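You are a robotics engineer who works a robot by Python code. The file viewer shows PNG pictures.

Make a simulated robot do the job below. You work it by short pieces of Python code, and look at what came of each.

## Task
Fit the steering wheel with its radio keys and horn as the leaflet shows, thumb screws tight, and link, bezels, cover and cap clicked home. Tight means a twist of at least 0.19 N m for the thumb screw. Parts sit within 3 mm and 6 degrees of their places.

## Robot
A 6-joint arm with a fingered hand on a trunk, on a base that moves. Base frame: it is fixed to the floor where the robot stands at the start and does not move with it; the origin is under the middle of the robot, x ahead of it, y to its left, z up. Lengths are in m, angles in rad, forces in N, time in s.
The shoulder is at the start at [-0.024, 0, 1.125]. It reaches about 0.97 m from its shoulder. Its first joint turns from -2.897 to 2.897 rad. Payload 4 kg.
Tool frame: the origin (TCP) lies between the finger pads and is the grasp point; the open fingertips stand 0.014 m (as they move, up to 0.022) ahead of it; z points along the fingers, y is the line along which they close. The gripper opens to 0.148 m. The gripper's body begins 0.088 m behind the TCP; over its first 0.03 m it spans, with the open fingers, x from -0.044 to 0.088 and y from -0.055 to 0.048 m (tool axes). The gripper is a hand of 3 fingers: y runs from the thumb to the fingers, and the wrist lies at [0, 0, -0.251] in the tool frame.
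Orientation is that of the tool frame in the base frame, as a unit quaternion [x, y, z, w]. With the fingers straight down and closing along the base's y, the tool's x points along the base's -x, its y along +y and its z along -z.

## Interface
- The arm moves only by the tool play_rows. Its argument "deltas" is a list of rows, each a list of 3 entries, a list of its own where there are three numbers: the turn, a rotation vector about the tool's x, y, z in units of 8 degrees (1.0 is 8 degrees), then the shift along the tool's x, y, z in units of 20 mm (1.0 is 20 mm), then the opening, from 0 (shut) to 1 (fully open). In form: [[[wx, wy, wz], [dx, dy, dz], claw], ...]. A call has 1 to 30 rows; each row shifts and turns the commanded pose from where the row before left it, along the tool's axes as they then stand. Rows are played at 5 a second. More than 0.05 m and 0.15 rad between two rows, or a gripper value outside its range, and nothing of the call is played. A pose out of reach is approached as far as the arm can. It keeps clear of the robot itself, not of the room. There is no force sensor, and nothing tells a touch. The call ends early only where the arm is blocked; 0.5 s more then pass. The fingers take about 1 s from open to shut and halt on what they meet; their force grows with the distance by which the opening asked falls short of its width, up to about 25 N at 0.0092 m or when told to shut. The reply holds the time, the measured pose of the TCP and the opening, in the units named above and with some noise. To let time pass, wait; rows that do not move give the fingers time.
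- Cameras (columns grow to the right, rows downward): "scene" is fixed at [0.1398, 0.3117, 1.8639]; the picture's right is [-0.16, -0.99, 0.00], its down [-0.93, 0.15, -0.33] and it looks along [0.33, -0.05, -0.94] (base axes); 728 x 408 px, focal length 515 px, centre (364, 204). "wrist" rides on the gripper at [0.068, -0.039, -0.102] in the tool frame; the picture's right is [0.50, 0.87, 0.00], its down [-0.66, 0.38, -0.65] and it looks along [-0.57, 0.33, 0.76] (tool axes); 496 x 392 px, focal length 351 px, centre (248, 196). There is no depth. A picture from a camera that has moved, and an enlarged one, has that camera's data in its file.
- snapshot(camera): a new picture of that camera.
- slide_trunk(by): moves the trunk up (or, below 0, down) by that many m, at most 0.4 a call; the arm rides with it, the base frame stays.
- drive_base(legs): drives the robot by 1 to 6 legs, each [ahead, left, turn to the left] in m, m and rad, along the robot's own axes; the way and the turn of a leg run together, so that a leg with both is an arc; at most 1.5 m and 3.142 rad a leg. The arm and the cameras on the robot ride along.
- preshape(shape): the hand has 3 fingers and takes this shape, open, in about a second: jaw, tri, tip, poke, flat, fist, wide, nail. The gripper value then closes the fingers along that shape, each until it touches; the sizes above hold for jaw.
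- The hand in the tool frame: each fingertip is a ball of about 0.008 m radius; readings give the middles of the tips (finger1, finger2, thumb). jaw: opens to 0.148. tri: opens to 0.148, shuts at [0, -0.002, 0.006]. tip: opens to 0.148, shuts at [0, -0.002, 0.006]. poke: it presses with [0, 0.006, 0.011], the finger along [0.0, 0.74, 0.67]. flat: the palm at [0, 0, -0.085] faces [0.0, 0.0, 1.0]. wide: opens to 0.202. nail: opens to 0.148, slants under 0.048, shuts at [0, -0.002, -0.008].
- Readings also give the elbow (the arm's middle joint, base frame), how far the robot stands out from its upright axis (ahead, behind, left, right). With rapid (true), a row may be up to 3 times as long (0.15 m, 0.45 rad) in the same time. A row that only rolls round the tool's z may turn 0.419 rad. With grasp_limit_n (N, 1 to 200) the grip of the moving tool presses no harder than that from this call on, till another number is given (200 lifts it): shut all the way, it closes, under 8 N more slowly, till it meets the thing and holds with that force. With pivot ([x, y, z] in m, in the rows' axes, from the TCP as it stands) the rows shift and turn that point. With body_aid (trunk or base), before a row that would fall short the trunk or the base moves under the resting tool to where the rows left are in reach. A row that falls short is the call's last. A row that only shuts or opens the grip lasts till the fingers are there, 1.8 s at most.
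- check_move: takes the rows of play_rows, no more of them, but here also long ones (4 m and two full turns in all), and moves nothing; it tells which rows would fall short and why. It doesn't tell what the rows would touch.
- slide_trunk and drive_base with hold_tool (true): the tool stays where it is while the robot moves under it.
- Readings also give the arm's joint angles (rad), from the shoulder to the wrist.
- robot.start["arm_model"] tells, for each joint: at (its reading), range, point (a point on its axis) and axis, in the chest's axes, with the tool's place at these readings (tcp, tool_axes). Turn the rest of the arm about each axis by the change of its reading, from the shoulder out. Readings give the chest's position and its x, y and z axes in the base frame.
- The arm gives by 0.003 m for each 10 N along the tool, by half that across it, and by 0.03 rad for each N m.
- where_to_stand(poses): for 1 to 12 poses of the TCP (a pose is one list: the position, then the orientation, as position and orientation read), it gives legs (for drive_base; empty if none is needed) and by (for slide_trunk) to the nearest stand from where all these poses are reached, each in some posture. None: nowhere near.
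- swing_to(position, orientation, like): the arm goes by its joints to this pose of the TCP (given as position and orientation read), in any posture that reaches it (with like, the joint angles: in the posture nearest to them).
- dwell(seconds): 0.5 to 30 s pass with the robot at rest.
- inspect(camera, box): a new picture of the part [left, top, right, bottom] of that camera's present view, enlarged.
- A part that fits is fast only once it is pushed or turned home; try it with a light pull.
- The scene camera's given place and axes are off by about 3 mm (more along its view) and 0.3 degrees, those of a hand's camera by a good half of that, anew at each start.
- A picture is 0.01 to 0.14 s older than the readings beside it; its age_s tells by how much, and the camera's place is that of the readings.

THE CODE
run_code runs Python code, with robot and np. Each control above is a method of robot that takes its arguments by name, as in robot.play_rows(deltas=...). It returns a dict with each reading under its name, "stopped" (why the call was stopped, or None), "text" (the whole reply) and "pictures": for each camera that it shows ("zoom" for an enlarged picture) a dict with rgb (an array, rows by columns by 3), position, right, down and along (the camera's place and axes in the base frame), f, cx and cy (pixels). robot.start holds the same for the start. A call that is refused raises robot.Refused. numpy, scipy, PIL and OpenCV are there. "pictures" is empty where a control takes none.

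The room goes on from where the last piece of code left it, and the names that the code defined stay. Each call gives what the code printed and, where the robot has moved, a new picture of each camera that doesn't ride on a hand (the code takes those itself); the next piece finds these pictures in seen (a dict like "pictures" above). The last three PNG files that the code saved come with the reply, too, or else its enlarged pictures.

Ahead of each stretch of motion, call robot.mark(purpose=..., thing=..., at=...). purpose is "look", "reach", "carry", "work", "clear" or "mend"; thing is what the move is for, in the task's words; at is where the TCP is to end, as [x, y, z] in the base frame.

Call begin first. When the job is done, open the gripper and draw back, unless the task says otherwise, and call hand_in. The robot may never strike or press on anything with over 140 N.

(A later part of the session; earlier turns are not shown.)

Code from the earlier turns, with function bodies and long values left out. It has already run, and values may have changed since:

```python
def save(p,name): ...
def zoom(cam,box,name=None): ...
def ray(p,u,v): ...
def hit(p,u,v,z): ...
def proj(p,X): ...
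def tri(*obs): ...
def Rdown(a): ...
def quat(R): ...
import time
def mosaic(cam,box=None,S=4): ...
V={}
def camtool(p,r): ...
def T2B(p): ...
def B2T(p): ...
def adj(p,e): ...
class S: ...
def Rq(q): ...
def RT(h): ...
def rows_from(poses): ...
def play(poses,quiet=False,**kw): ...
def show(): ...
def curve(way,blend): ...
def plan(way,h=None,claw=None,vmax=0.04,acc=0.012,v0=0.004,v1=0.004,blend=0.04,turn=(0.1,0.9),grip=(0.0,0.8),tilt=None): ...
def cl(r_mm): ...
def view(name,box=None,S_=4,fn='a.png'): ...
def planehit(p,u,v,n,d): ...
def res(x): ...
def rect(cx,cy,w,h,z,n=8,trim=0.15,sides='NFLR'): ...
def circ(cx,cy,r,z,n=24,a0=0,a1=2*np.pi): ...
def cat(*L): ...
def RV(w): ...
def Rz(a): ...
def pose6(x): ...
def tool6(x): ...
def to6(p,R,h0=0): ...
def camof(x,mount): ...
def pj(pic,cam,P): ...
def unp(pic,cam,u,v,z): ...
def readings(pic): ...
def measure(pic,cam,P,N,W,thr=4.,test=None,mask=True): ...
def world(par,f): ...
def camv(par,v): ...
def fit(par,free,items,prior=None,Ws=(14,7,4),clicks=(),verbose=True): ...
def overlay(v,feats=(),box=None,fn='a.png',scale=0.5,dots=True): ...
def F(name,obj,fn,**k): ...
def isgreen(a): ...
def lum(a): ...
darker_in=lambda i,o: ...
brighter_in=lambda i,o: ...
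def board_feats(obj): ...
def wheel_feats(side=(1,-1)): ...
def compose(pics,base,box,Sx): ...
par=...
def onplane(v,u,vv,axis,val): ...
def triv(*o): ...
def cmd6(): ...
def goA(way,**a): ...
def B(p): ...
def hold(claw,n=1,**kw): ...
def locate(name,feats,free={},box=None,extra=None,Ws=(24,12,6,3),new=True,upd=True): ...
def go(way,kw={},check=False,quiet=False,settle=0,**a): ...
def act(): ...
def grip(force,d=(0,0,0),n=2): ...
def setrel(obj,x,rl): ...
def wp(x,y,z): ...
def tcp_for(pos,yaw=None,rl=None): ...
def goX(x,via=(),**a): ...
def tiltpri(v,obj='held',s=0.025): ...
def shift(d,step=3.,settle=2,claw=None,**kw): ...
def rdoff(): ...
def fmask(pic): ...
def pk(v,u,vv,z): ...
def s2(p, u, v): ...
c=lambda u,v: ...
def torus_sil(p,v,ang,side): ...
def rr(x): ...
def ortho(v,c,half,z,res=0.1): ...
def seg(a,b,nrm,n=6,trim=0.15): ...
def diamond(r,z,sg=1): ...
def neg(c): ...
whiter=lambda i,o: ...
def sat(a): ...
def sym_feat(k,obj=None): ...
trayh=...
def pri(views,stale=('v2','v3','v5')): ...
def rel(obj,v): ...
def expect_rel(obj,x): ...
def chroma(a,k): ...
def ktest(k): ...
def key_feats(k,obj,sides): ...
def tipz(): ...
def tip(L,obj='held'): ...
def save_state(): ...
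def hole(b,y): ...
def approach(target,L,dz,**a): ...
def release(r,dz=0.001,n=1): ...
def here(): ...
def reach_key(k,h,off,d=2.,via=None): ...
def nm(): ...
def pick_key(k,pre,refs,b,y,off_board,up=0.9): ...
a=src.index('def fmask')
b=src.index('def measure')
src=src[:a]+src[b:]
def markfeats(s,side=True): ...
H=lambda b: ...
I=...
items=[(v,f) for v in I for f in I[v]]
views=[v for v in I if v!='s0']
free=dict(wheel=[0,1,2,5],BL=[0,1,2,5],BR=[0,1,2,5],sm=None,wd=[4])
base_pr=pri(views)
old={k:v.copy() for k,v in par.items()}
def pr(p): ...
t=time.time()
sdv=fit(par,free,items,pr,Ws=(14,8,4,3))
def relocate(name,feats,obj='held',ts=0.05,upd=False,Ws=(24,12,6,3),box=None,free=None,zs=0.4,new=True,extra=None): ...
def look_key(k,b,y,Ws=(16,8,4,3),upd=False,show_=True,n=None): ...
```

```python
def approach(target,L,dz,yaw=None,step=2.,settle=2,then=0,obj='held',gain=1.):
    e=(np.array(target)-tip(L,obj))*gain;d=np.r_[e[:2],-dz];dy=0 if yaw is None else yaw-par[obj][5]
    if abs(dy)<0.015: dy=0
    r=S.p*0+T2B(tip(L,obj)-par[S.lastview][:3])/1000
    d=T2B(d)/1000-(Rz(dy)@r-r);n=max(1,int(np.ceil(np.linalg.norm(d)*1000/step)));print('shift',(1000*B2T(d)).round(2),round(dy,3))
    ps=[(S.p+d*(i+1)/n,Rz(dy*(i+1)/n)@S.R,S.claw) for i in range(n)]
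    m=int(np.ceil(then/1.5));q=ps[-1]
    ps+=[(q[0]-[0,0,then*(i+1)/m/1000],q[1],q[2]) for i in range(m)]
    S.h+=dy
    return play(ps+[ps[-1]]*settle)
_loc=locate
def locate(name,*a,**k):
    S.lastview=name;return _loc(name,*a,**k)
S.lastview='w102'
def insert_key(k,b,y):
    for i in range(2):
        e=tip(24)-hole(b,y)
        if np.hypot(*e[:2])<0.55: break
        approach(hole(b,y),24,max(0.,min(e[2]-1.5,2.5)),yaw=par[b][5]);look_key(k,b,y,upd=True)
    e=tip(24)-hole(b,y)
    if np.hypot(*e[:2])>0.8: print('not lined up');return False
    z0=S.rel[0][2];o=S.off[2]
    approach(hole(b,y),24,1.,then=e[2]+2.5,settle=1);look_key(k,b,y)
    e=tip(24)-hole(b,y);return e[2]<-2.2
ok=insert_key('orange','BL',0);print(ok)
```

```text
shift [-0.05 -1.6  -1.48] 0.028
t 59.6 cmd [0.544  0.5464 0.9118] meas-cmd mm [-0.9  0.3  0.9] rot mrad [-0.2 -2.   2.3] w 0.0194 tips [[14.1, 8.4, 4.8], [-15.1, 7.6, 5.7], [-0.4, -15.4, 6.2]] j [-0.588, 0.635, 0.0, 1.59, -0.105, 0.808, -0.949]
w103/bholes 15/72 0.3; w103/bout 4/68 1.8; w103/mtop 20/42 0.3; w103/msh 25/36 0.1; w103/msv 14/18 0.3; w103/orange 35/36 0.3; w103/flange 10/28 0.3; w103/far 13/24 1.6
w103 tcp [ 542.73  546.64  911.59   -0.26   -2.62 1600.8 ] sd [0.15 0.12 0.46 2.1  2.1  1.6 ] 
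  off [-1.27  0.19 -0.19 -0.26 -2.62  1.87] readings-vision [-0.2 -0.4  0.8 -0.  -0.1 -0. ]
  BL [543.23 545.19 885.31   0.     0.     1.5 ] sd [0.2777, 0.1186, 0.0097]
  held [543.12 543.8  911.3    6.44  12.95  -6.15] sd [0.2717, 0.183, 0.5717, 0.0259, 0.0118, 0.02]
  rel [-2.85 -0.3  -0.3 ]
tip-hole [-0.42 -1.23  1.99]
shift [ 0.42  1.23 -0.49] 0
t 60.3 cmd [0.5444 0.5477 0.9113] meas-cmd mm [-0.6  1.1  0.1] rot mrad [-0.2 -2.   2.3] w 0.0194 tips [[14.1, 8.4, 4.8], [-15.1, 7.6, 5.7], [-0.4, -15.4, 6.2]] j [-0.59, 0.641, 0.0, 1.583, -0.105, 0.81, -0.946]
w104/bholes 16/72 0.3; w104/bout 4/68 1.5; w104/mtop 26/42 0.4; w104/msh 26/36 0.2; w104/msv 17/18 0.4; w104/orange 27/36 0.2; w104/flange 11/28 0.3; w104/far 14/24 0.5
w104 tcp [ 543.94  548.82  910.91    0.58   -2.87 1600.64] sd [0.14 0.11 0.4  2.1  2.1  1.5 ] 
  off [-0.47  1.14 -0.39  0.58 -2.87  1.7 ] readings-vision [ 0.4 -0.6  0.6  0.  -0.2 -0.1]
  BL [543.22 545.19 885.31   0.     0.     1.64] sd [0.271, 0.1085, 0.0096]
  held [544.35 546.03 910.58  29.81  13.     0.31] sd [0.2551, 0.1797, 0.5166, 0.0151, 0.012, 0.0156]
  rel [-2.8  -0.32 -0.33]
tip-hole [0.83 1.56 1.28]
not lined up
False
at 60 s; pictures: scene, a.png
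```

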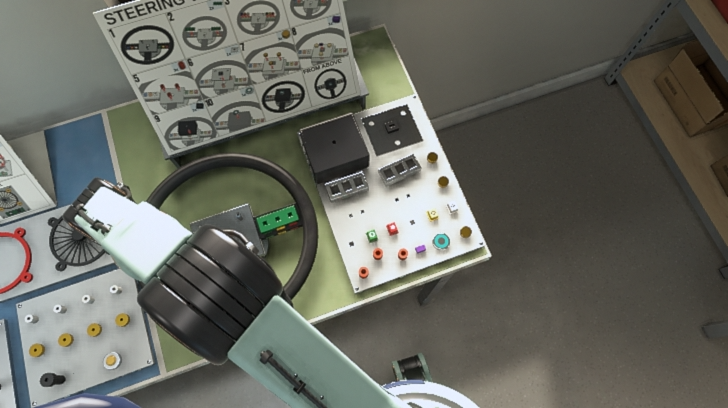

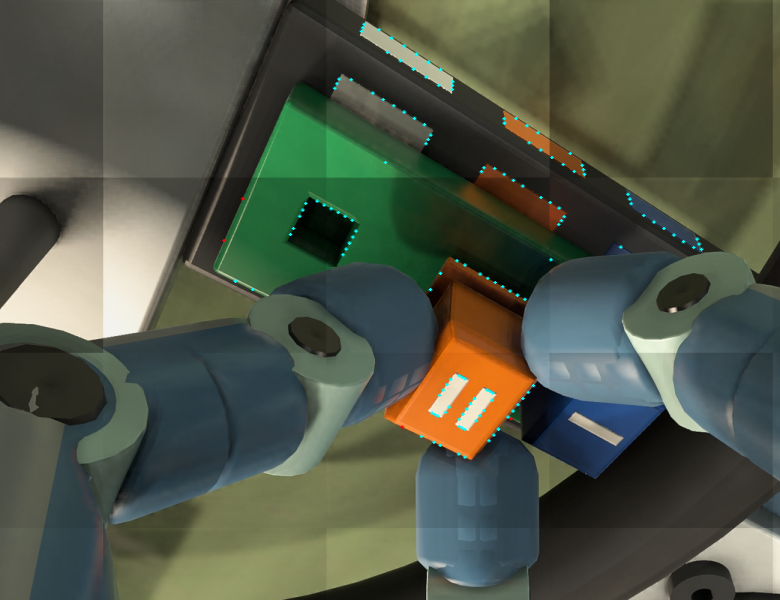

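```python
def lower_in(target,L,offmean,dz0,then,yaw=None,obj='held',settle=1):
    v=S.lastview;o=par[v][:2]-V[v]['c6'][:2]
    t=np.array(target,float);t[:2]+=o-np.array(offmean)
    return approach(t,L,dz0,yaw=yaw,then=then,settle=settle,step=1.,obj=obj)
lower_in(hole('BL',0),24,[-0.9,0.55],0.3,4.5)
look_key('orange','BL',0)
```

```text
shift [-0.4  -0.97 -0.3 ] 0
t 61.7 cmd [0.544  0.5467 0.9065] meas-cmd mm [-1.8  0.5  1.8] rot mrad [-0.2 -2.   2.3] w 0.0194 tips [[14.1, 8.4, 4.8], [-15.1, 7.6, 5.7], [-0.4, -15.4, 6.2]] j [-0.588, 0.644, 0.0, 1.59, -0.105, 0.798, -0.948]
w105/bholes 13/72 0.1; w105/bout 2/68 2.5; w105/mtop 26/42 0.5; w105/msh 19/36 0.2; w105/msv 15/18 0.5; w105/orange 32/36 0.3; w105/flange 3/28 0.1; w105/far 12/24 0.3
w105 tcp [ 542.86  547.07  907.27   -0.51   -3.08 1600.37] sd [0.15 0.11 0.43 2.1  2.1  1.6 ] 
  off [-1.16  0.36  0.78 -0.51 -3.08  1.44] readings-vision [ 0.3  0.3  0.8  0.  -0.2 -0. ]
  BL [543.2  545.16 885.31   0.     0.     3.18] sd [0.2806, 0.1179, 0.0099]
  held [543.47 544.47 906.75   9.55 -11.68  -3.19] sd [0.2924, 0.1877, 0.573, 0.0145, 0.0137, 0.0184]
  rel [-2.62 -0.53 -0.52]
tip-hole [ 0.55 -0.47 -2.55]
at 62 s; pictures: scene, a.png
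```

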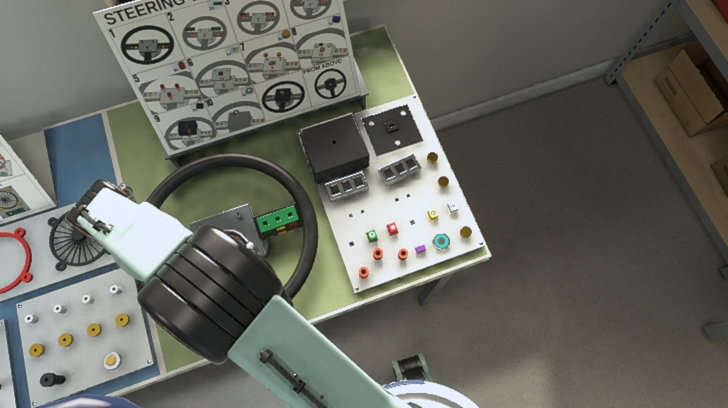

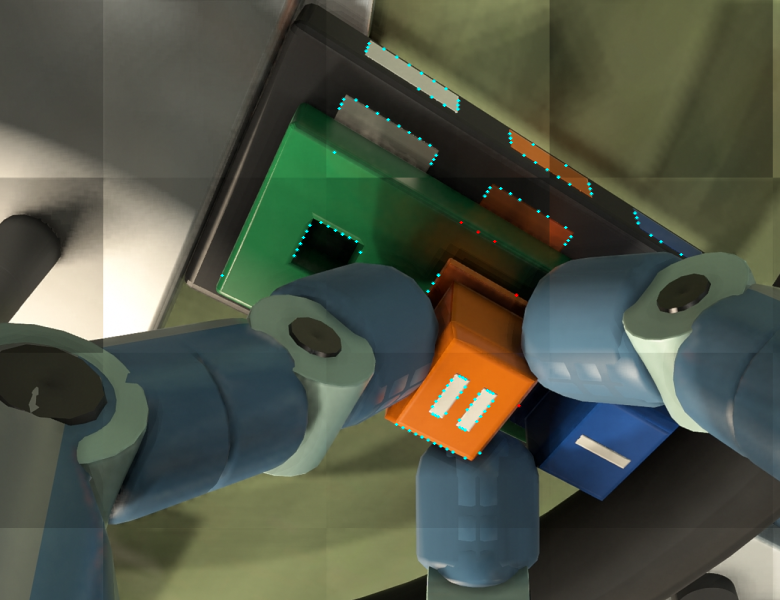

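```python
shift([[0,0.2,-3]],step=1.5,settle=1)
look_key('orange','BL',0)
```

```text
t 62.5 cmd [0.544  0.5469 0.9035] meas-cmd mm [-1.4  1.3  0.8] rot mrad [-0.2 -2.   2.3] w 0.0192 tips [[14.1, 8.4, 4.8], [-15.1, 7.6, 5.7], [-0.4, -15.4, 6.2]] j [-0.588, 0.648, 0.0, 1.59, -0.106, 0.794, -0.946]
w106/bholes 10/72 0.2; w106/bout 6/68 1.1; w106/mtop 19/42 0.4; w106/msh 19/36 0.2; w106/msv 14/18 0.3; w106/orange 30/36 0.3; w106/far 19/24 0.2
w106 tcp [ 542.81  547.49  904.44   -0.17   -1.86 1600.63] sd [0.16 0.11 0.48 2.1  2.1  1.7 ] 
  off [-1.21  0.58  0.94 -0.17 -1.86  1.7 ] readings-vision [-0.1  0.1 -0.4  0.  -0.1  0.1]
  BL [542.56 545.15 885.31   0.     0.    -2.07] sd [0.2491, 0.1405, 0.0089]
  held [543.5  544.87 903.92  21.6   -3.77  -7.96] sd [0.305, 0.1916, 0.6221, 0.0197, 0.0132, 0.015]
  rel [-2.64 -0.61 -0.52]
tip-hole [ 1.03  0.24 -5.39]
at 63 s; pictures: scene, a.png
```

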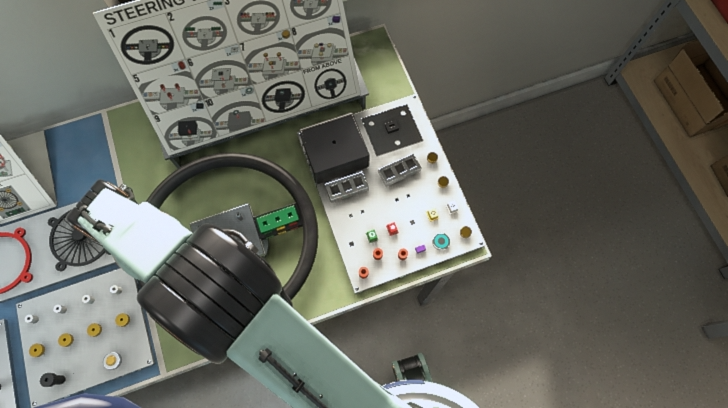

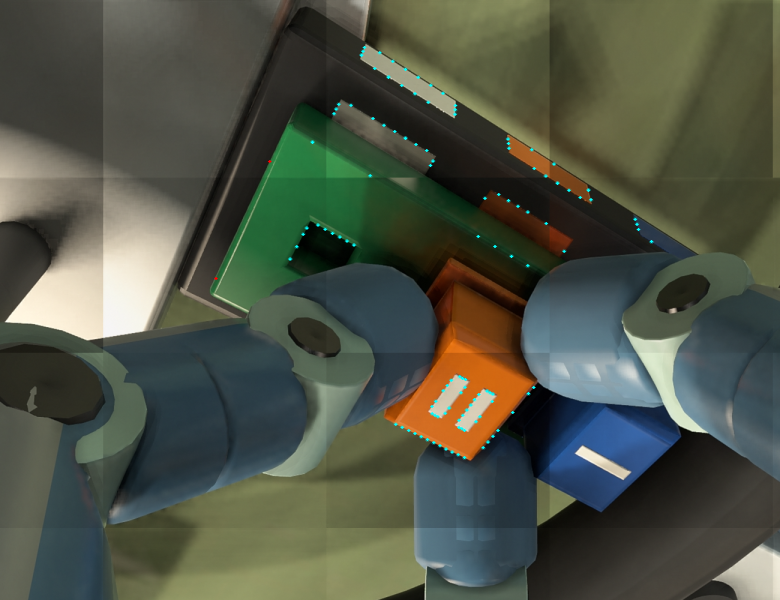

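```python
shift([[-0.2,0,-3.2]],step=2,settle=1)
robot.mark(purpose='clear',thing='orange key',at=B(here()+[0,0,38]))
release(22.5)
reach_key('white',np.pi/2,[1.2,0.3,0])
S.zrel=None
relocate('k7',[trayh,sym_feat('white')],obj=None,upd=True,Ws=(36,20,10,5,3))
print(par['white']);overlay('k7',key_feats('white','white','NR')[1:],scale=0.6)
```

```text
t 63.2 cmd [0.5438 0.5469 0.9003] meas-cmd mm [-0.7 -0.8  1.6] rot mrad [-0.3 -4.   2.3] w 0.0195 tips [[14.1, 8.4, 4.8], [-15.1, 7.6, 5.7], [-0.4, -15.4, 6.2]] j [-0.588, 0.654, 0.0, 1.592, -0.106, 0.787, -0.946]
t 68.2 cmd [ 0.4551 -0.0167  0.8509] meas-cmd mm [-1.7 -0.4  0.8] rot mrad [ 5.8 -2.6  4.4] w 0.031 tips [[20.2, 10.4, 6.4], [-19.6, 11.3, 6.2], [-0.6, -23.0, 4.8]] j [0.599, 0.578, 0.0, 1.969, 0.168, 0.492, -2.321]
k7/trayholes 34/80 0.1; k7/white 17/36 0.4
k7 tcp [ 455.53  -16.89  850.9     5.13   -2.84 1575.08] sd [0.29 0.21 0.44 2.   2.   1.3 ] 
  off [ 0.48 -0.23  0.01  5.13 -2.84  4.28] readings-vision [-1.5 -0.1  1.2  0.1  0.   0.8]
[456.2581 -18.3601 850.0901   0.       0.      -0.0005]
at 68 s; pictures: scene, a.png
```

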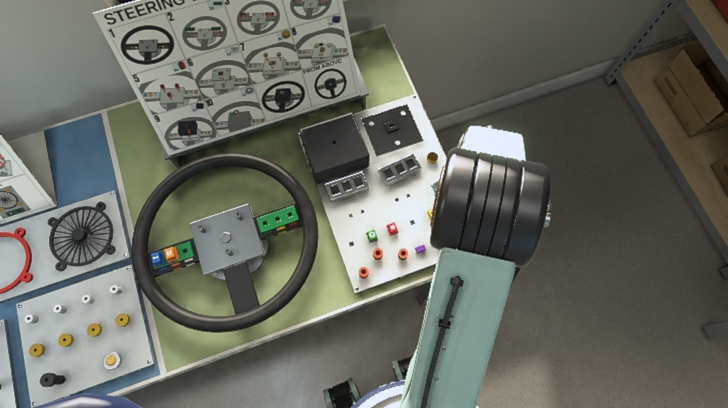

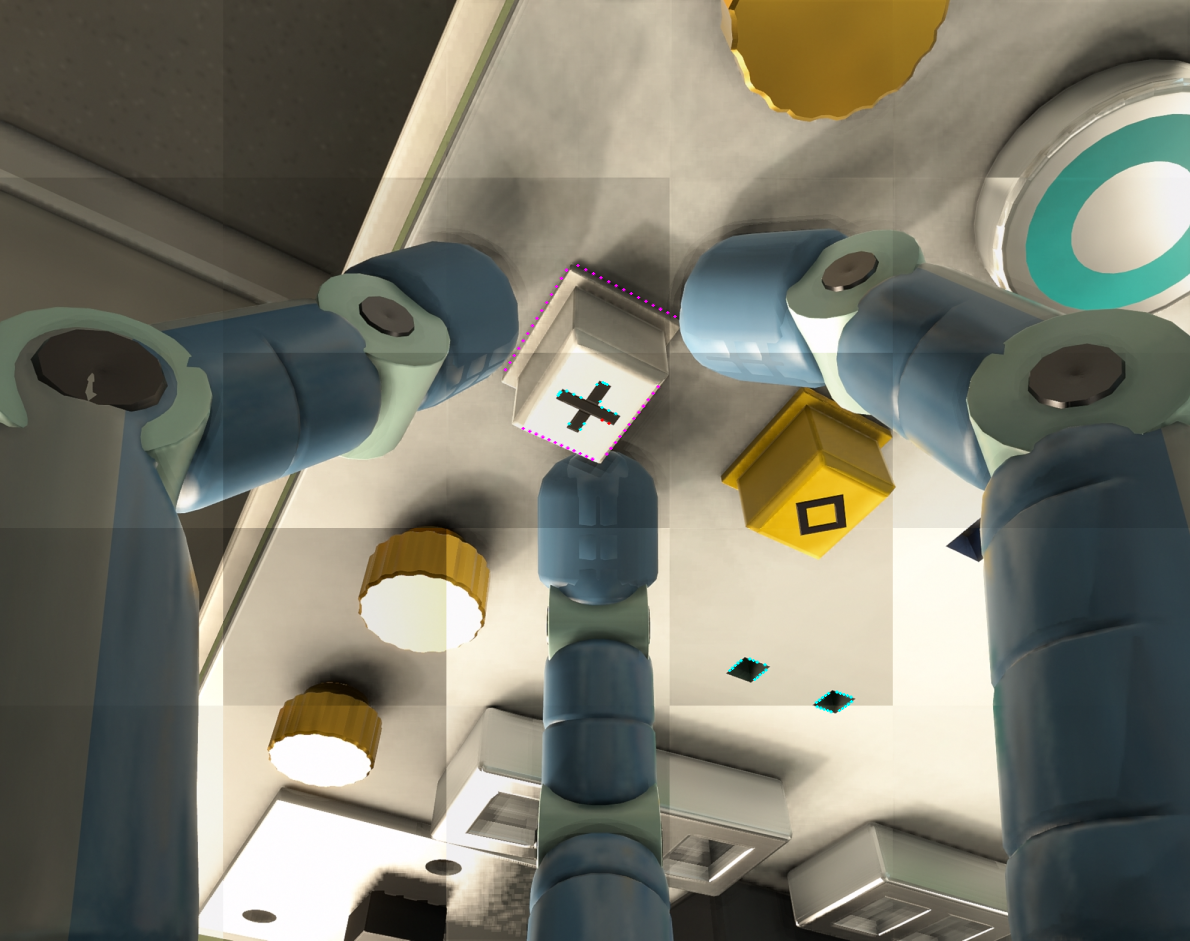

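```python
par['d_white']=np.array([10.,2.0])
locate('k7',[trayh,sym_feat('yellow')]+key_feats('white','white','NR'),free=dict(white=[0,1,5],d_white=None),new=False,Ws=(12,6,3))
overlay('k7',box=[750,380,1250,830],scale=1.4,fn='b.png')
n=pick_key('white','k7',[trayh,sym_feat('yellow')],'BL',-26,[-0.9,0.55,0.2])
```

```text
k7/trayholes 34/80 0.2; k7/yellow 44/48 0.4; k7/white 13/36 0.2; k7/flange 9/28 1.5; k7/far 19/24 0.3
k7 tcp [ 455.3   -17.09  851.26    4.31   -2.06 1574.92] sd [0.27 0.33 0.43 1.8  1.8  1.4 ] 
  off [ 0.24 -0.43  0.36  4.31 -2.06  4.12] readings-vision [-1.2  0.2  0.8  0.9 -0.8  0.9]
  white [456.52 -18.24 850.09   0.     0.    -5.36] sd [0.148, 0.1857, 0.0114]
  d_white [9.82 2.27] sd [0.3131, 0.2071]
t 69.8 cmd [ 0.4563 -0.0162  0.8506] meas-cmd mm [-1.1 -1.1  0.3] rot mrad [ 5.8 -2.6  4.4] w 0.0192 tips [[15.2, 7.2, 5.9], [-15.0, 8.8, 4.8], [-0.5, -16.6, 5.3]] j [0.597, 0.581, 0.0, 1.967, 0.168, 0.49, -2.32]
w107/trayholes 33/80 0.3; w107/yellow 29/48 0.2; w107/white 22/36 0.5; w107/flange 12/28 0.6; w107/far 23/24 0.4
w107 tcp [ 456.96  -15.56  849.4     6.56   -3.13 1574.47] sd [0.25 0.28 0.35 1.7  1.7  1.6 ] 
  off [ 0.68  0.65 -1.23  6.56 -3.13  3.68] readings-vision [-0.9 -1.5  1.3 -1.1  1.3  0.8]
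  held [456.19 -18.55 850.11   5.76  -6.96  -7.15] sd [0.182, 0.1836, 0.0984, 0.0117, 0.0135, 0.0105]
  rel [-2.9861  0.7749  0.7312]
t 74.9 cmd [0.5434 0.5211 0.913 ] meas-cmd mm [-1.8  0.7 -0.1] rot mrad [-1.8  2.2  4.4] w 0.0188 tips [[15.2, 7.2, 5.9], [-14.7, 8.8, 5.9], [-0.5, -16.6, 5.3]] j [-0.548, 0.602, 0.0, 1.648, -0.099, 0.784, -0.963]
w108/bout 1/68 2.0; w108/mtop 13/42 0.4; w108/msh 23/36 0.0; w108/msv 11/18 0.1; w108/white 23/36 0.5; w108/flange 11/28 0.5; w108/far 19/24 0.3
w108 tcp [ 541.76  521.5   913.23   -1.46    1.12 1574.83] sd [0.25 0.26 0.8  2.1  2.1  1.8 ] 
  off [-1.65  0.4   0.22 -1.46  1.12  4.03] readings-vision [ 0.3  0.3 -0.  -0.  -0.1  0.1]
  BL [543.01 545.53 885.31   0.     0.    -0.1 ] sd [0.5066, 0.6, 0.0119]
  held [541.16 518.43 913.95 -18.4   -6.89 -18.73] sd [0.3351, 0.2929, 0.8576, 0.0104, 0.0136, 0.0105]
  rel [-3.07  0.61  0.72]
tip-hole [-1.68 -1.54  4.65]
at 75 s; pictures: scene, b.png, a.png
```

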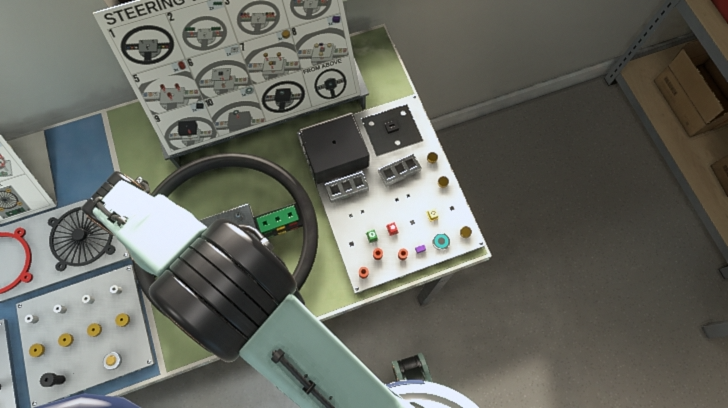

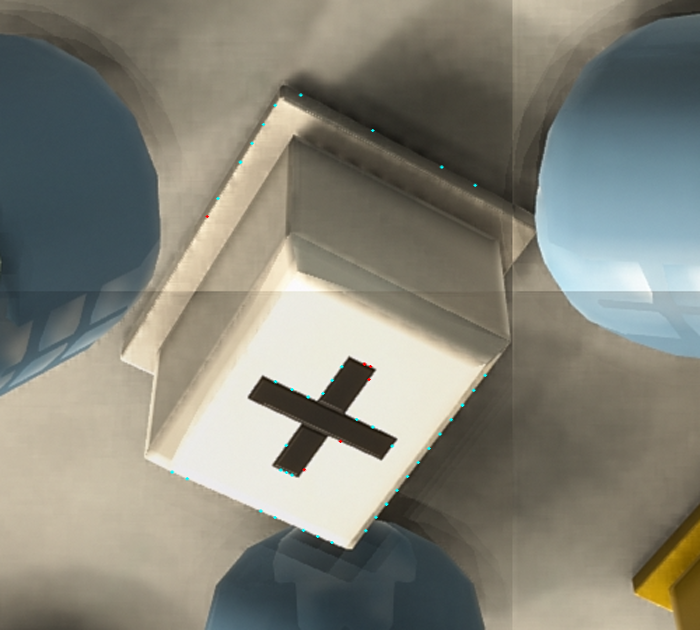

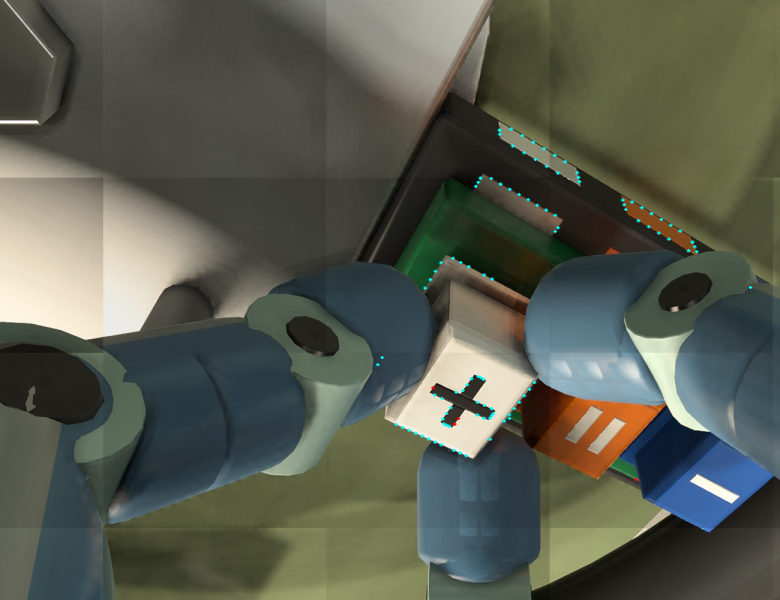

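```python
def keyon(k,b,y,v,show=True):
    par['kb']=np.r_[hole(b,y)+[0,0,16.1],0,0,0]
    M=V[v].get('M');fit(par,dict(kb=[0,1] if k=='green' else [0,1,5]),[(v,sym_feat(k,'kb'))],Ws=(20,10,4),verbose=False);V[v]['M']=M
    print(k,'vs nominal place',(par['kb'][:2]-wp(0,(107 if b=='BL' else -107)+y,0)[:2]).round(2),round(par['kb'][5],3));return par['kb'].copy()
keyon('blue','BL',26,'w108');keyon('orange','BL',0,'w108')
overlay('w108',board_feats('BL')[1:]+[F('b','BL',lambda p:rect(0,0,32,78,-10,12,0.05,'NR'))],box=[800,200,1300,600],scale=2)
```

```text
blue vs nominal place [ 0.29 -0.21] -0.038
orange vs nominal place [ 0.3  -0.53] -0.014
at 75 s; pictures: a.png
```

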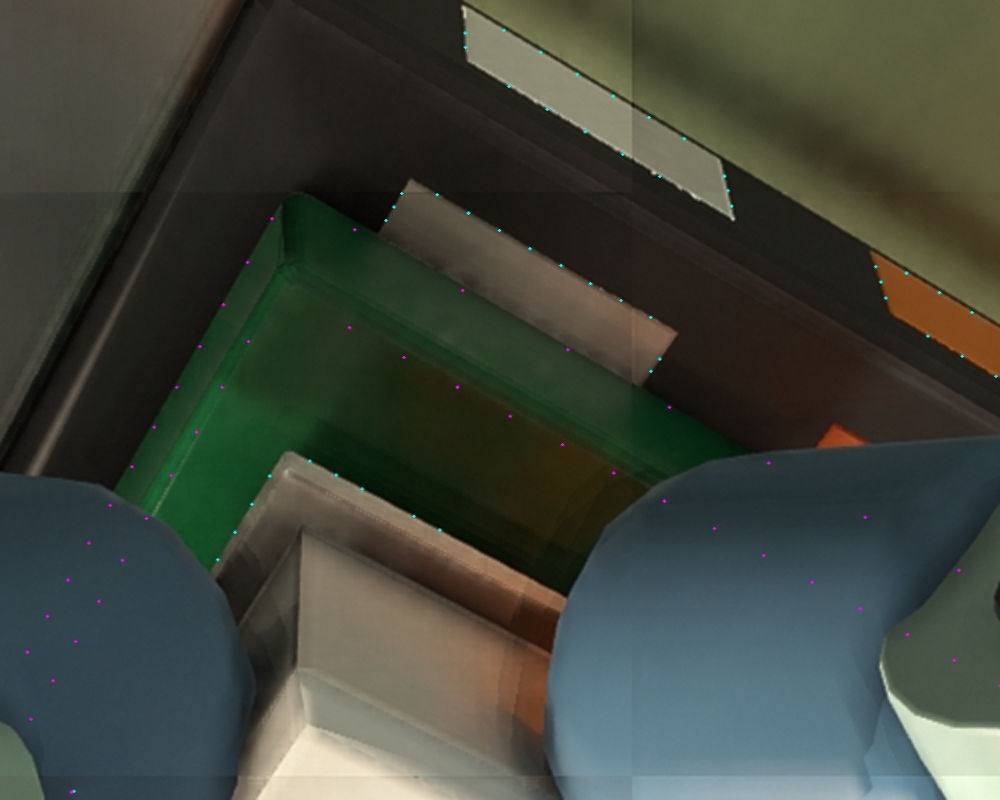

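```python
def board_feats(obj,near=None):
    L=[F('bholes',obj,lambda p:cat(*[rect(0,y,p['bd'][2],p['bd'][2],0,6) for y in(-26,0,26)]),test=lambda i,o:isgreen(o)&(lum(i)<0.8*lum(o))&(o[...,1]>1.4*o[...,0])),
       F('bout',obj,lambda p:cat(rect(0,0,p['bd'][0],p['bd'][1],0,24,0.05,'NF'),rect(0,0,p['bd'][0],p['bd'][1],0,10,0.1,'LR')),test=lambda i,o:isgreen(i)&(i[...,1]>1.4*i[...,0]),w=0.5)]
    return L
par['BL'][:2]=[542.65,545.4];par['BL'][5]=0
lower_in(hole('BL',-26),24,[-1.2,0.45],3.0,0,yaw=0,settle=2)
n=nm();relocate(n,S.refs+key_feats('white','held','NR'),upd=True,Ws=(16,8,4,3));print('tip-hole',(tip(24)-hole('BL',-26)).round(2))
keyon('blue','BL',26,n);keyon('orange','BL',0,n)
overlay(n,[F('b','BL',lambda p:rect(0,0,32,78,-10,12,0.05,'NR'))],box=[600,100,1400,900],scale=0.9)
```

```text
shift [ 0.81  1.37 -3.  ] 0.019
t 76.2 cmd [0.5442 0.5225 0.91  ] meas-cmd mm [-1.3  0.7  1.3] rot mrad [ 2.  -0.2  3.5] w 0.0188 tips [[15.2, 7.2, 5.9], [-14.7, 8.8, 5.9], [-0.5, -16.6, 5.3]] j [-0.55, 0.609, 0.0, 1.641, -0.099, 0.78, -0.979]
w109/mtop 13/42 0.5; w109/msh 21/36 0.1; w109/msv 10/18 0.2; w109/white 22/36 0.5; w109/flange 8/28 0.5; w109/far 21/24 0.2
w109 tcp [ 542.91  523.07  910.85    1.16   -0.27 1591.93] sd [0.26 0.27 0.87 2.1  2.1  1.9 ] 
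  off [-1.31  0.61  0.84  1.16 -0.27  2.4 ] readings-vision [-0.1 -0.6 -0.2  0.  -0.1 -0.2]
  held [542.45 519.99 911.53 -12.16  -3.18   4.14] sd [0.3511, 0.312, 0.9292, 0.0123, 0.0146, 0.0118]
  rel [-3.07  0.52  0.69]
tip-hole [-0.13  0.3   2.22]
blue vs nominal place [ 0.45 -0.07] -0.042
orange vs nominal place [ 0.41 -0.49] -0.013
at 76 s; pictures: scene, a.png
```

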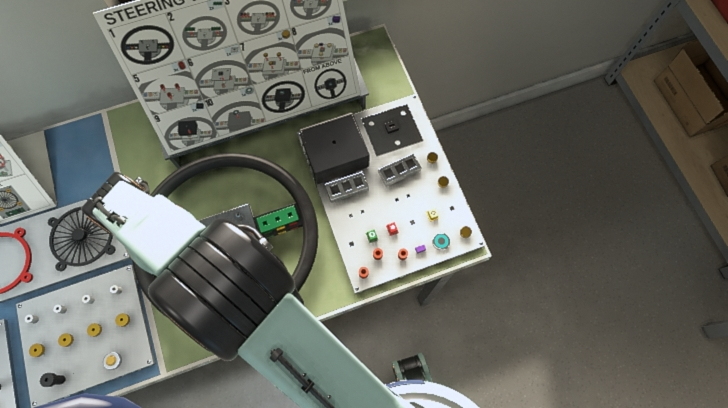

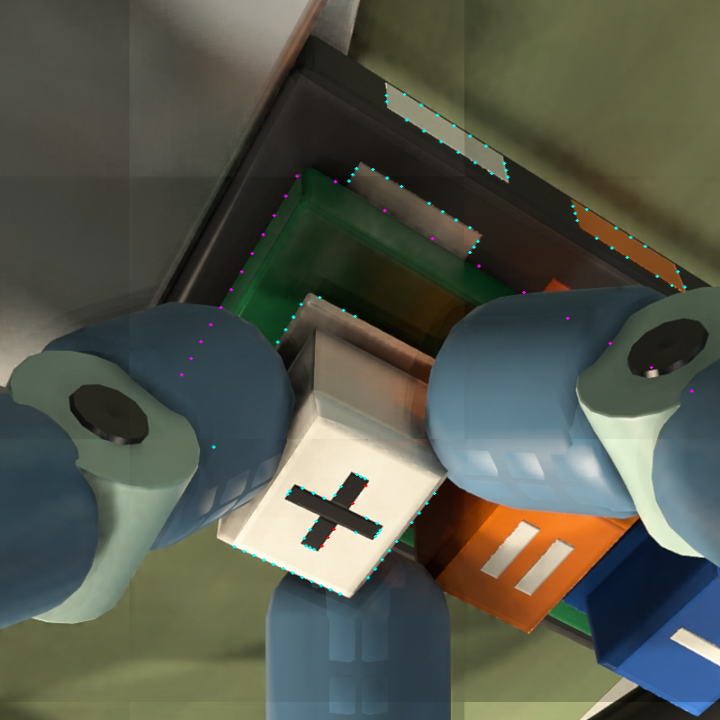

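```python
shift([[0.1,-0.1,-6.5]],step=1.5,settle=1)
n=nm();relocate(n,S.refs+key_feats('white','held','NR'),Ws=(16,8,4,3));print('tip-hole',(tip(24)-hole('BL',-26)).round(2))
overlay(n,box=[600,100,1400,900],scale=0.7)
```

```text
t 77.6 cmd [0.5443 0.5224 0.9035] meas-cmd mm [-2.4 -0.3 -0.4] rot mrad [0.2 2.  3.5] w 0.0188 tips [[15.2, 7.2, 5.9], [-14.7, 8.8, 5.9], [-0.5, -16.6, 5.3]] j [-0.55, 0.623, 0.0, 1.642, -0.099, 0.768, -0.979]
w110/mtop 7/42 0.4; w110/msh 20/36 0.1; w110/msv 7/18 0.3; w110/white 21/36 0.4; w110/flange 14/28 0.3; w110/far 22/24 0.3
w110 tcp [ 543.21  522.89  904.05   -0.41    1.1  1592.4 ] sd [0.31 0.32 1.05 2.1  2.1  1.9 ] 
  off [-1.1   0.52  0.54 -0.41  1.1   2.87] readings-vision [-0.2 -0.9 -0.4 -0.1 -0.   0.2]
  held [542.7  519.81 904.82 -17.7    2.8    2.41] sd [0.3734, 0.3522, 1.0841, 0.012, 0.0123, 0.0104]
  rel [-3.07  0.58  0.77]
tip-hole [-0.01 -0.01 -4.48]
at 78 s; pictures: scene, a.png
```

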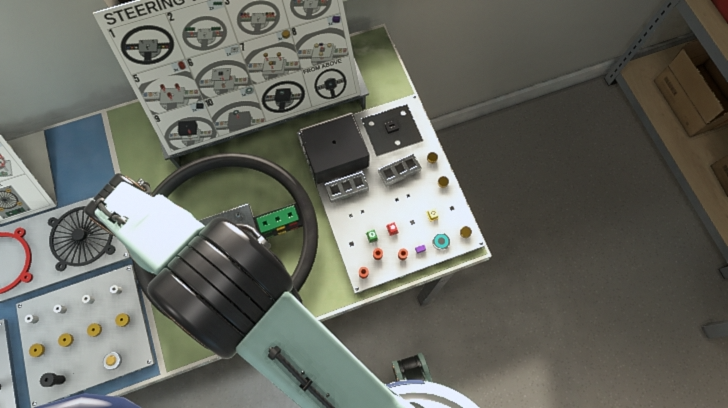

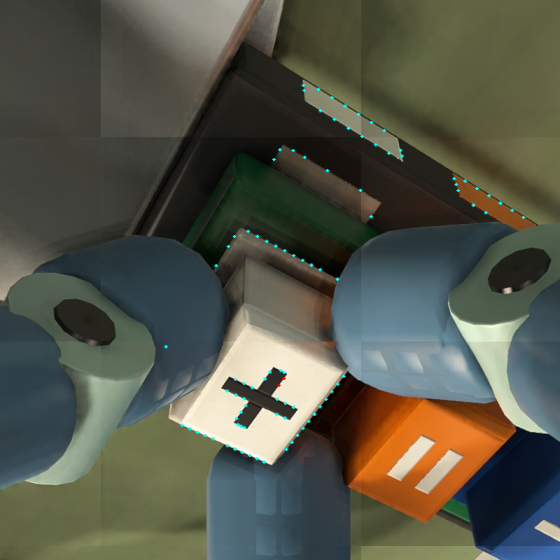

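```python
shift([[0,0,-4.2]],step=2.2,settle=1)
robot.mark(purpose='clear',thing='white key',at=B(here()+[0,0,38]))
release(22.5)
reach_key('red',-np.pi/2,[0.3,0.2,0])
S.zrel=None
relocate('k8',key_feats('red','red','FL')+[sym_feat('green'),sym_feat('yellow')],obj=None,upd=True,Ws=(40,20,10,5,3))
print(par['red']);overlay('k8',scale=0.6)
zoom('scene',[135,225,235,285],'b.png')
```

```text
t 78.3 cmd [0.5443 0.5224 0.8993] meas-cmd mm [-0.6  0.5  1. ] rot mrad [ 1.8 -2.2  3.5] w 0.0188 tips [[15.2, 7.2, 5.9], [-14.7, 8.8, 5.9], [-0.5, -16.6, 5.3]] j [-0.548, 0.627, 0.0, 1.642, -0.101, 0.761, -0.979]
t 86.1 cmd [0.4563 0.1145 0.8509] meas-cmd mm [ 0.8  1.1 -0.8] rot mrad [ 2.  -0.2  6.4] w 0.0312 tips [[18.7, 10.3, 6.1], [-19.4, 11.8, 6.3], [0.4, -22.6, 5.7]] j [0.323, 0.487, 0.0, 2.166, 0.124, 0.367, 1.126]
k8/red 25/32 0.4; k8/flange 21/28 0.5; k8/far 6/24 1.2; k8/green 30/40 0.3
k8 tcp [  456.22   113.91   848.99     2.15     0.39 -1564.44] sd [0.11 0.04 0.17 1.9  2.1  1.5 ] 
  off [-0.05 -0.59 -1.9   2.15  0.39  6.35] readings-vision [ 0.4  0.8  0.9  0.3  0.4 -0.1]
[456.5738 116.7024 850.0907   0.       0.      -0.0029]
at 86 s; pictures: scene, a.png, b.png
```

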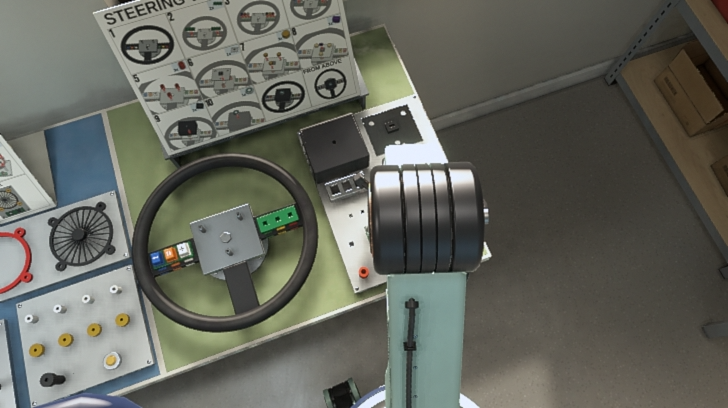

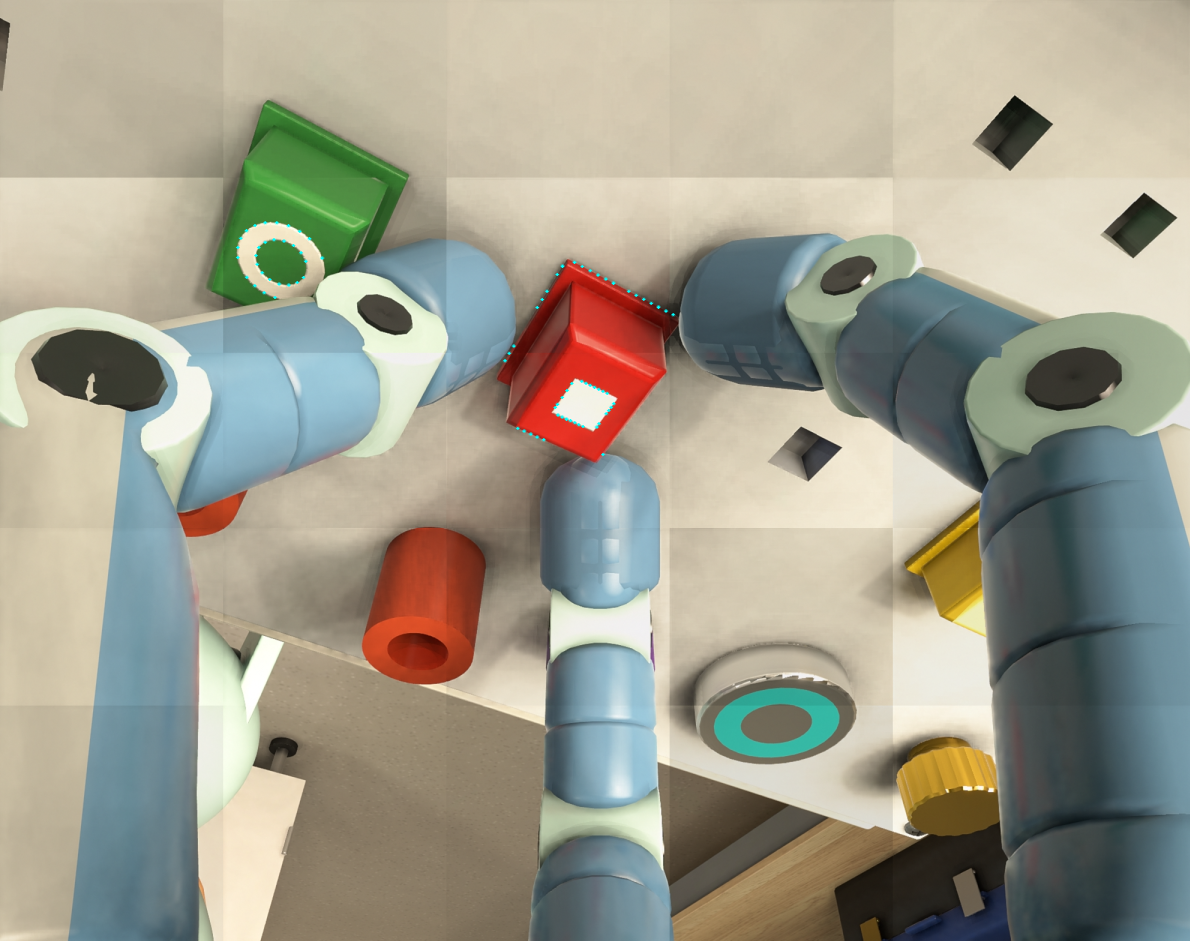

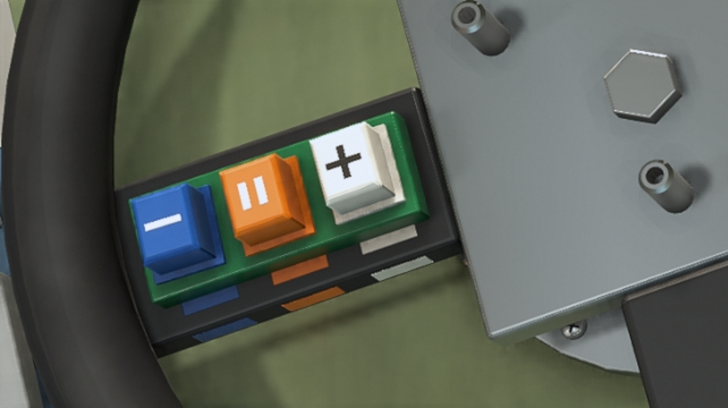

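```python
locate('k8',[trayh]+key_feats('red','red','FL')+[sym_feat('green')],new=False,Ws=(12,6,3))
S.refs=[]
n=pick_key('red','k8',[trayh,sym_feat('green')],'BR',-26,[-0.8,0.,0.3])
overlay(n,scale=0.6)
```

```text
k8/trayholes 21/80 0.3; k8/red 27/32 0.1; k8/flange 13/28 0.9; k8/far 9/24 1.2; k8/green 23/40 0.2
k8 tcp [  456.1    113.89   848.86     2.12     0.35 -1565.94] sd [0.07 0.04 0.11 1.7  1.8  1.  ] 
  off [-0.18 -0.61 -2.03  2.12  0.35  4.86] readings-vision [0.5 0.8 1.  0.3 0.5 1.4]
t 87.6 cmd [0.4568 0.1157 0.853 ] meas-cmd mm [ 0.5 -0.5 -2.1] rot mrad [ 2.  -0.2  6.4] w 0.0182 tips [[14.8, 7.9, 6.1], [-14.7, 9.0, 6.1], [0.0, -15.4, 4.8]] j [0.321, 0.48, 0.0, 2.169, 0.122, 0.37, 1.129]
w111/trayholes 22/80 0.4; w111/green 33/40 0.4; w111/red 28/32 0.1; w111/flange 9/28 0.3; w111/far 6/24 0.6
w111 tcp [  455.55   115.34   850.86     2.26     0.77 -1566.28] sd [0.08 0.05 0.13 1.8  2.1  1.1 ] 
  off [-1.2  -0.37 -2.16  2.26  0.77  4.52] readings-vision [ 1.2 -0.2  0.5  0.3  0.   1.4]
  held [455.5  117.27 850.1  -12.76  -0.24 -17.76] sd [0.1114, 0.0936, 0.0986, 0.0176, 0.0116, 0.015]
  rel [-1.9197 -0.0435 -0.7653]
t 91.2 cmd [0.5434 0.3029 0.9129] meas-cmd mm [-0.7  1.2 -0.2] rot mrad [2.2 1.8 6.4] w 0.0191 tips [[15.2, 7.6, 3.8], [-14.7, 9.0, 6.1], [0.0, -15.4, 4.8]] j [-0.134, 0.447, 0.0, 1.93, -0.026, 0.635, 1.714]
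w112/bholes 33/72 0.2; w112/bout 14/68 1.4; w112/red 24/32 0.4; w112/flange 8/28 0.5; w112/far 11/24 0.7
w112 tcp [  541.     304.03   911.03     1.84     1.96 -1563.78] sd [0.63 0.58 0.49 2.1  2.1  2.1 ] 
  off [-2.39  1.09 -1.9   1.84  1.96  7.02] readings-vision [ 1.1 -0.4  1.1  0.1  0.   0.1]
  BR [542.78 331.5  885.33   0.     0.     3.67] sd [0.5777, 0.5774, 0.0049]
  held [541.17 305.58 910.85  -2.56  -3.96 -27.55] sd [0.6656, 0.5992, 0.592, 0.0196, 0.0127, 0.0153]
  rel [-1.55  0.18 -0.19]
tip-hole [-1.61  0.02  1.52]
at 91 s; pictures: scene, a.png
```

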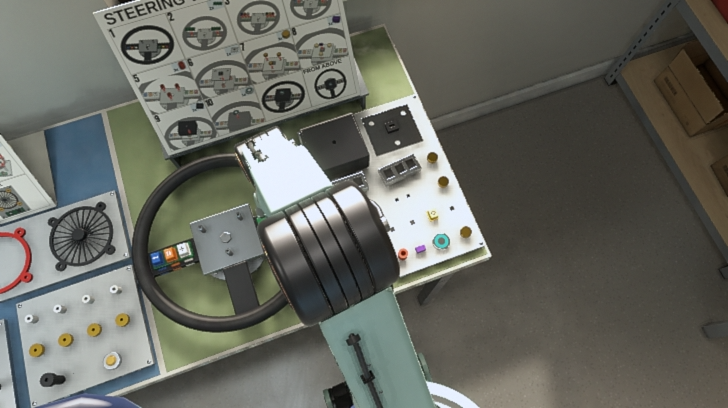

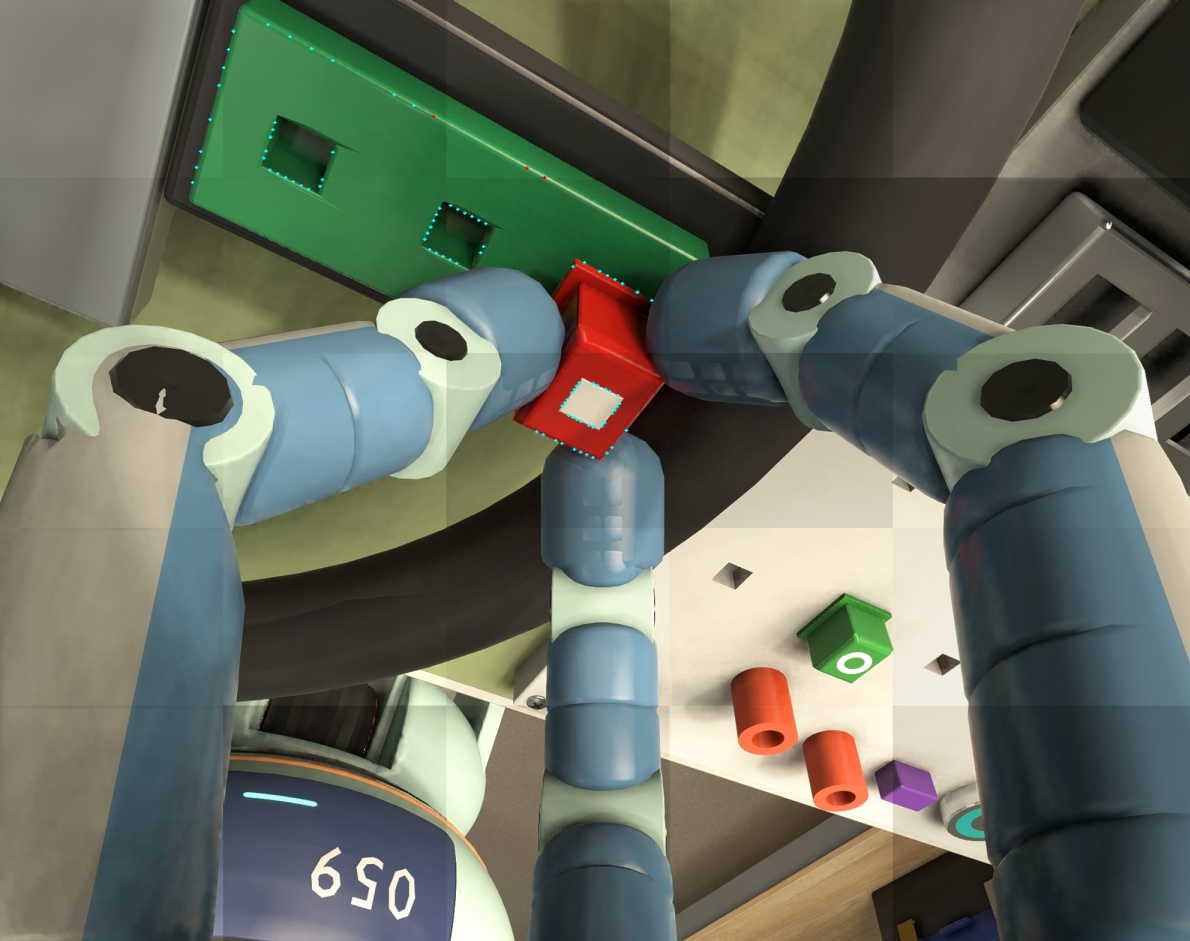

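```python
def insert_key(k,b,y,look=None):
    look=look or (lambda **a:look_key(k,b,y,**a))
    for i in range(2):
        e=tip(24)-hole(b,y)
        if np.hypot(*e[:2])<0.55: break
        approach(hole(b,y),24,max(0.,min(e[2]-1.5,3)),yaw=par[b][5],gain=0.75,step=1.2);look(upd=True)
    e=tip(24)-hole(b,y)
    if np.hypot(*e[:2])>0.75: print('not lined up');return False
    approach(hole(b,y),24,0.7,then=e[2]+3.3,settle=1,gain=0.6);look()
    e=tip(24)-hole(b,y);return e[2]<-3.
ok=insert_key('red','BR',-26);print(ok)
```

```text
shift [ 1.25 -0.02 -0.02] 0.031
t 92.1 cmd [0.5446 0.3029 0.9129] meas-cmd mm [-0.6  1.3 -0.8] rot mrad [2.2 1.8 1.2] w 0.0186 tips [[13.3, 9.1, 6.2], [-14.7, 9.0, 6.1], [0.0, -15.4, 4.8]] j [-0.133, 0.449, 0.0, 1.923, -0.024, 0.639, 1.686]
w113/bholes 36/72 0.3; w113/bout 16/68 1.4; w113/red 31/32 0.1; w113/flange 8/28 0.1; w113/far 3/24 0.7
w113 tcp [  542.77   303.78   911.2      2.13     0.67 -1538.83] sd [0.62 0.58 0.44 2.1  2.1  2.1 ] 
  off [-1.88  0.86 -1.7   2.13  0.67  0.74] readings-vision [ 0.5 -0.6  1.   0.1  0.   0.1]
  BR [542.73 331.48 885.33   0.     0.     2.44] sd [0.5776, 0.5774, 0.0051]
  held [542.65 305.02 910.45   6.11 -10.61  -5.76] sd [0.6626, 0.601, 0.5707, 0.0221, 0.0123, 0.0157]
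  rel [-1.23 -0.07 -0.75]
tip-hole [ 0.11 -0.32  1.13]
shift [-0.07  0.19 -0.7 ] 0
t 93.3 cmd [0.5446 0.3031 0.9078] meas-cmd mm [-0.6  0.9 -1.2] rot mrad [0.2 2.  1.2] w 0.0186 tips [[13.3, 9.1, 6.2], [-14.7, 9.0, 6.1], [0.0, -15.4, 4.8]] j [-0.134, 0.459, 0.0, 1.923, -0.026, 0.628, 1.688]
w114/bholes 28/72 0.2; w114/bout 10/68 0.3; w114/red 31/32 0.1; w114/flange 6/28 0.2; w114/far 4/24 0.1
w114 tcp [  543.11   304.28   907.32     0.63     2.68 -1538.15] sd [0.63 0.58 0.51 2.1  2.1  2.1 ] 
  off [-1.46  1.17 -0.46  0.63  2.68  1.42] readings-vision [ 1.1 -0.4 -0.5  0.1  0.   0.1]
  BR [542.78 331.5  885.33   0.     0.     3.21] sd [0.5777, 0.5774, 0.0051]
  held [543.   305.52 906.58  11.38  -9.09  -4.8 ] sd [0.6726, 0.6016, 0.6253, 0.0186, 0.0129, 0.0152]
  rel [-1.24 -0.07 -0.73]
tip-hole [ 0.36  0.29 -2.74]
False
at 93 s; pictures: scene, a.png
```

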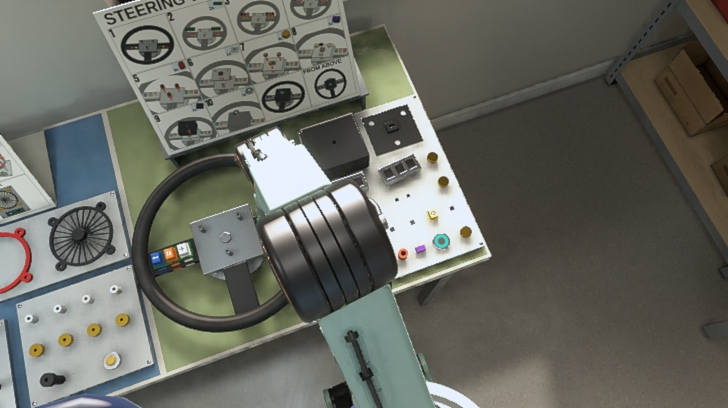

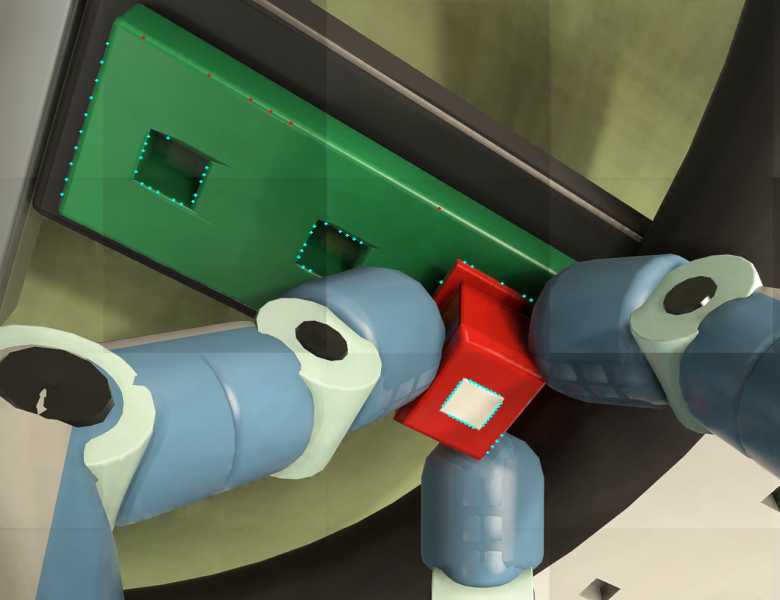

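```python
shift([[-0.2,-0.1,-5.6]],step=1.5,settle=1)
S.zrel=None
look_key('red','BR',-26)
```

```text
t 94.4 cmd [0.5444 0.303  0.9022] meas-cmd mm [-0.8  1.6  0. ] rot mrad [0.2 2.  1.2] w 0.0185 tips [[14.7, 8.9, 6.1], [-15.2, 9.7, 6.8], [0.0, -15.4, 4.8]] j [-0.134, 0.469, 0.0, 1.925, -0.026, 0.618, 1.689]
w115/bholes 27/72 0.2; w115/bout 7/68 0.5; w115/red 27/32 0.3; w115/flange 9/28 0.4; w115/far 10/24 0.6
w115 tcp [  542.77   304.06   902.38     1.44     1.4  -1539.04] sd [0.63 0.58 0.5  2.1  2.1  2.1 ] 
  off [-1.6   1.04  0.2   1.44  1.4   0.53] readings-vision [ 0.2  0.2 -0.1  0.1  0.1  0.2]
  BR [542.7  331.54 885.33   0.     0.     5.88] sd [0.5777, 0.5774, 0.0051]
  held [542.94 305.43 901.88  -4.01   9.22  -4.22] sd [0.7237, 0.6219, 0.7523, 0.0143, 0.0136, 0.0158]
  rel [-1.36  0.21 -0.5 ]
tip-hole [-0.14 -0.21 -7.45]
at 94 s; pictures: scene, a.png
```

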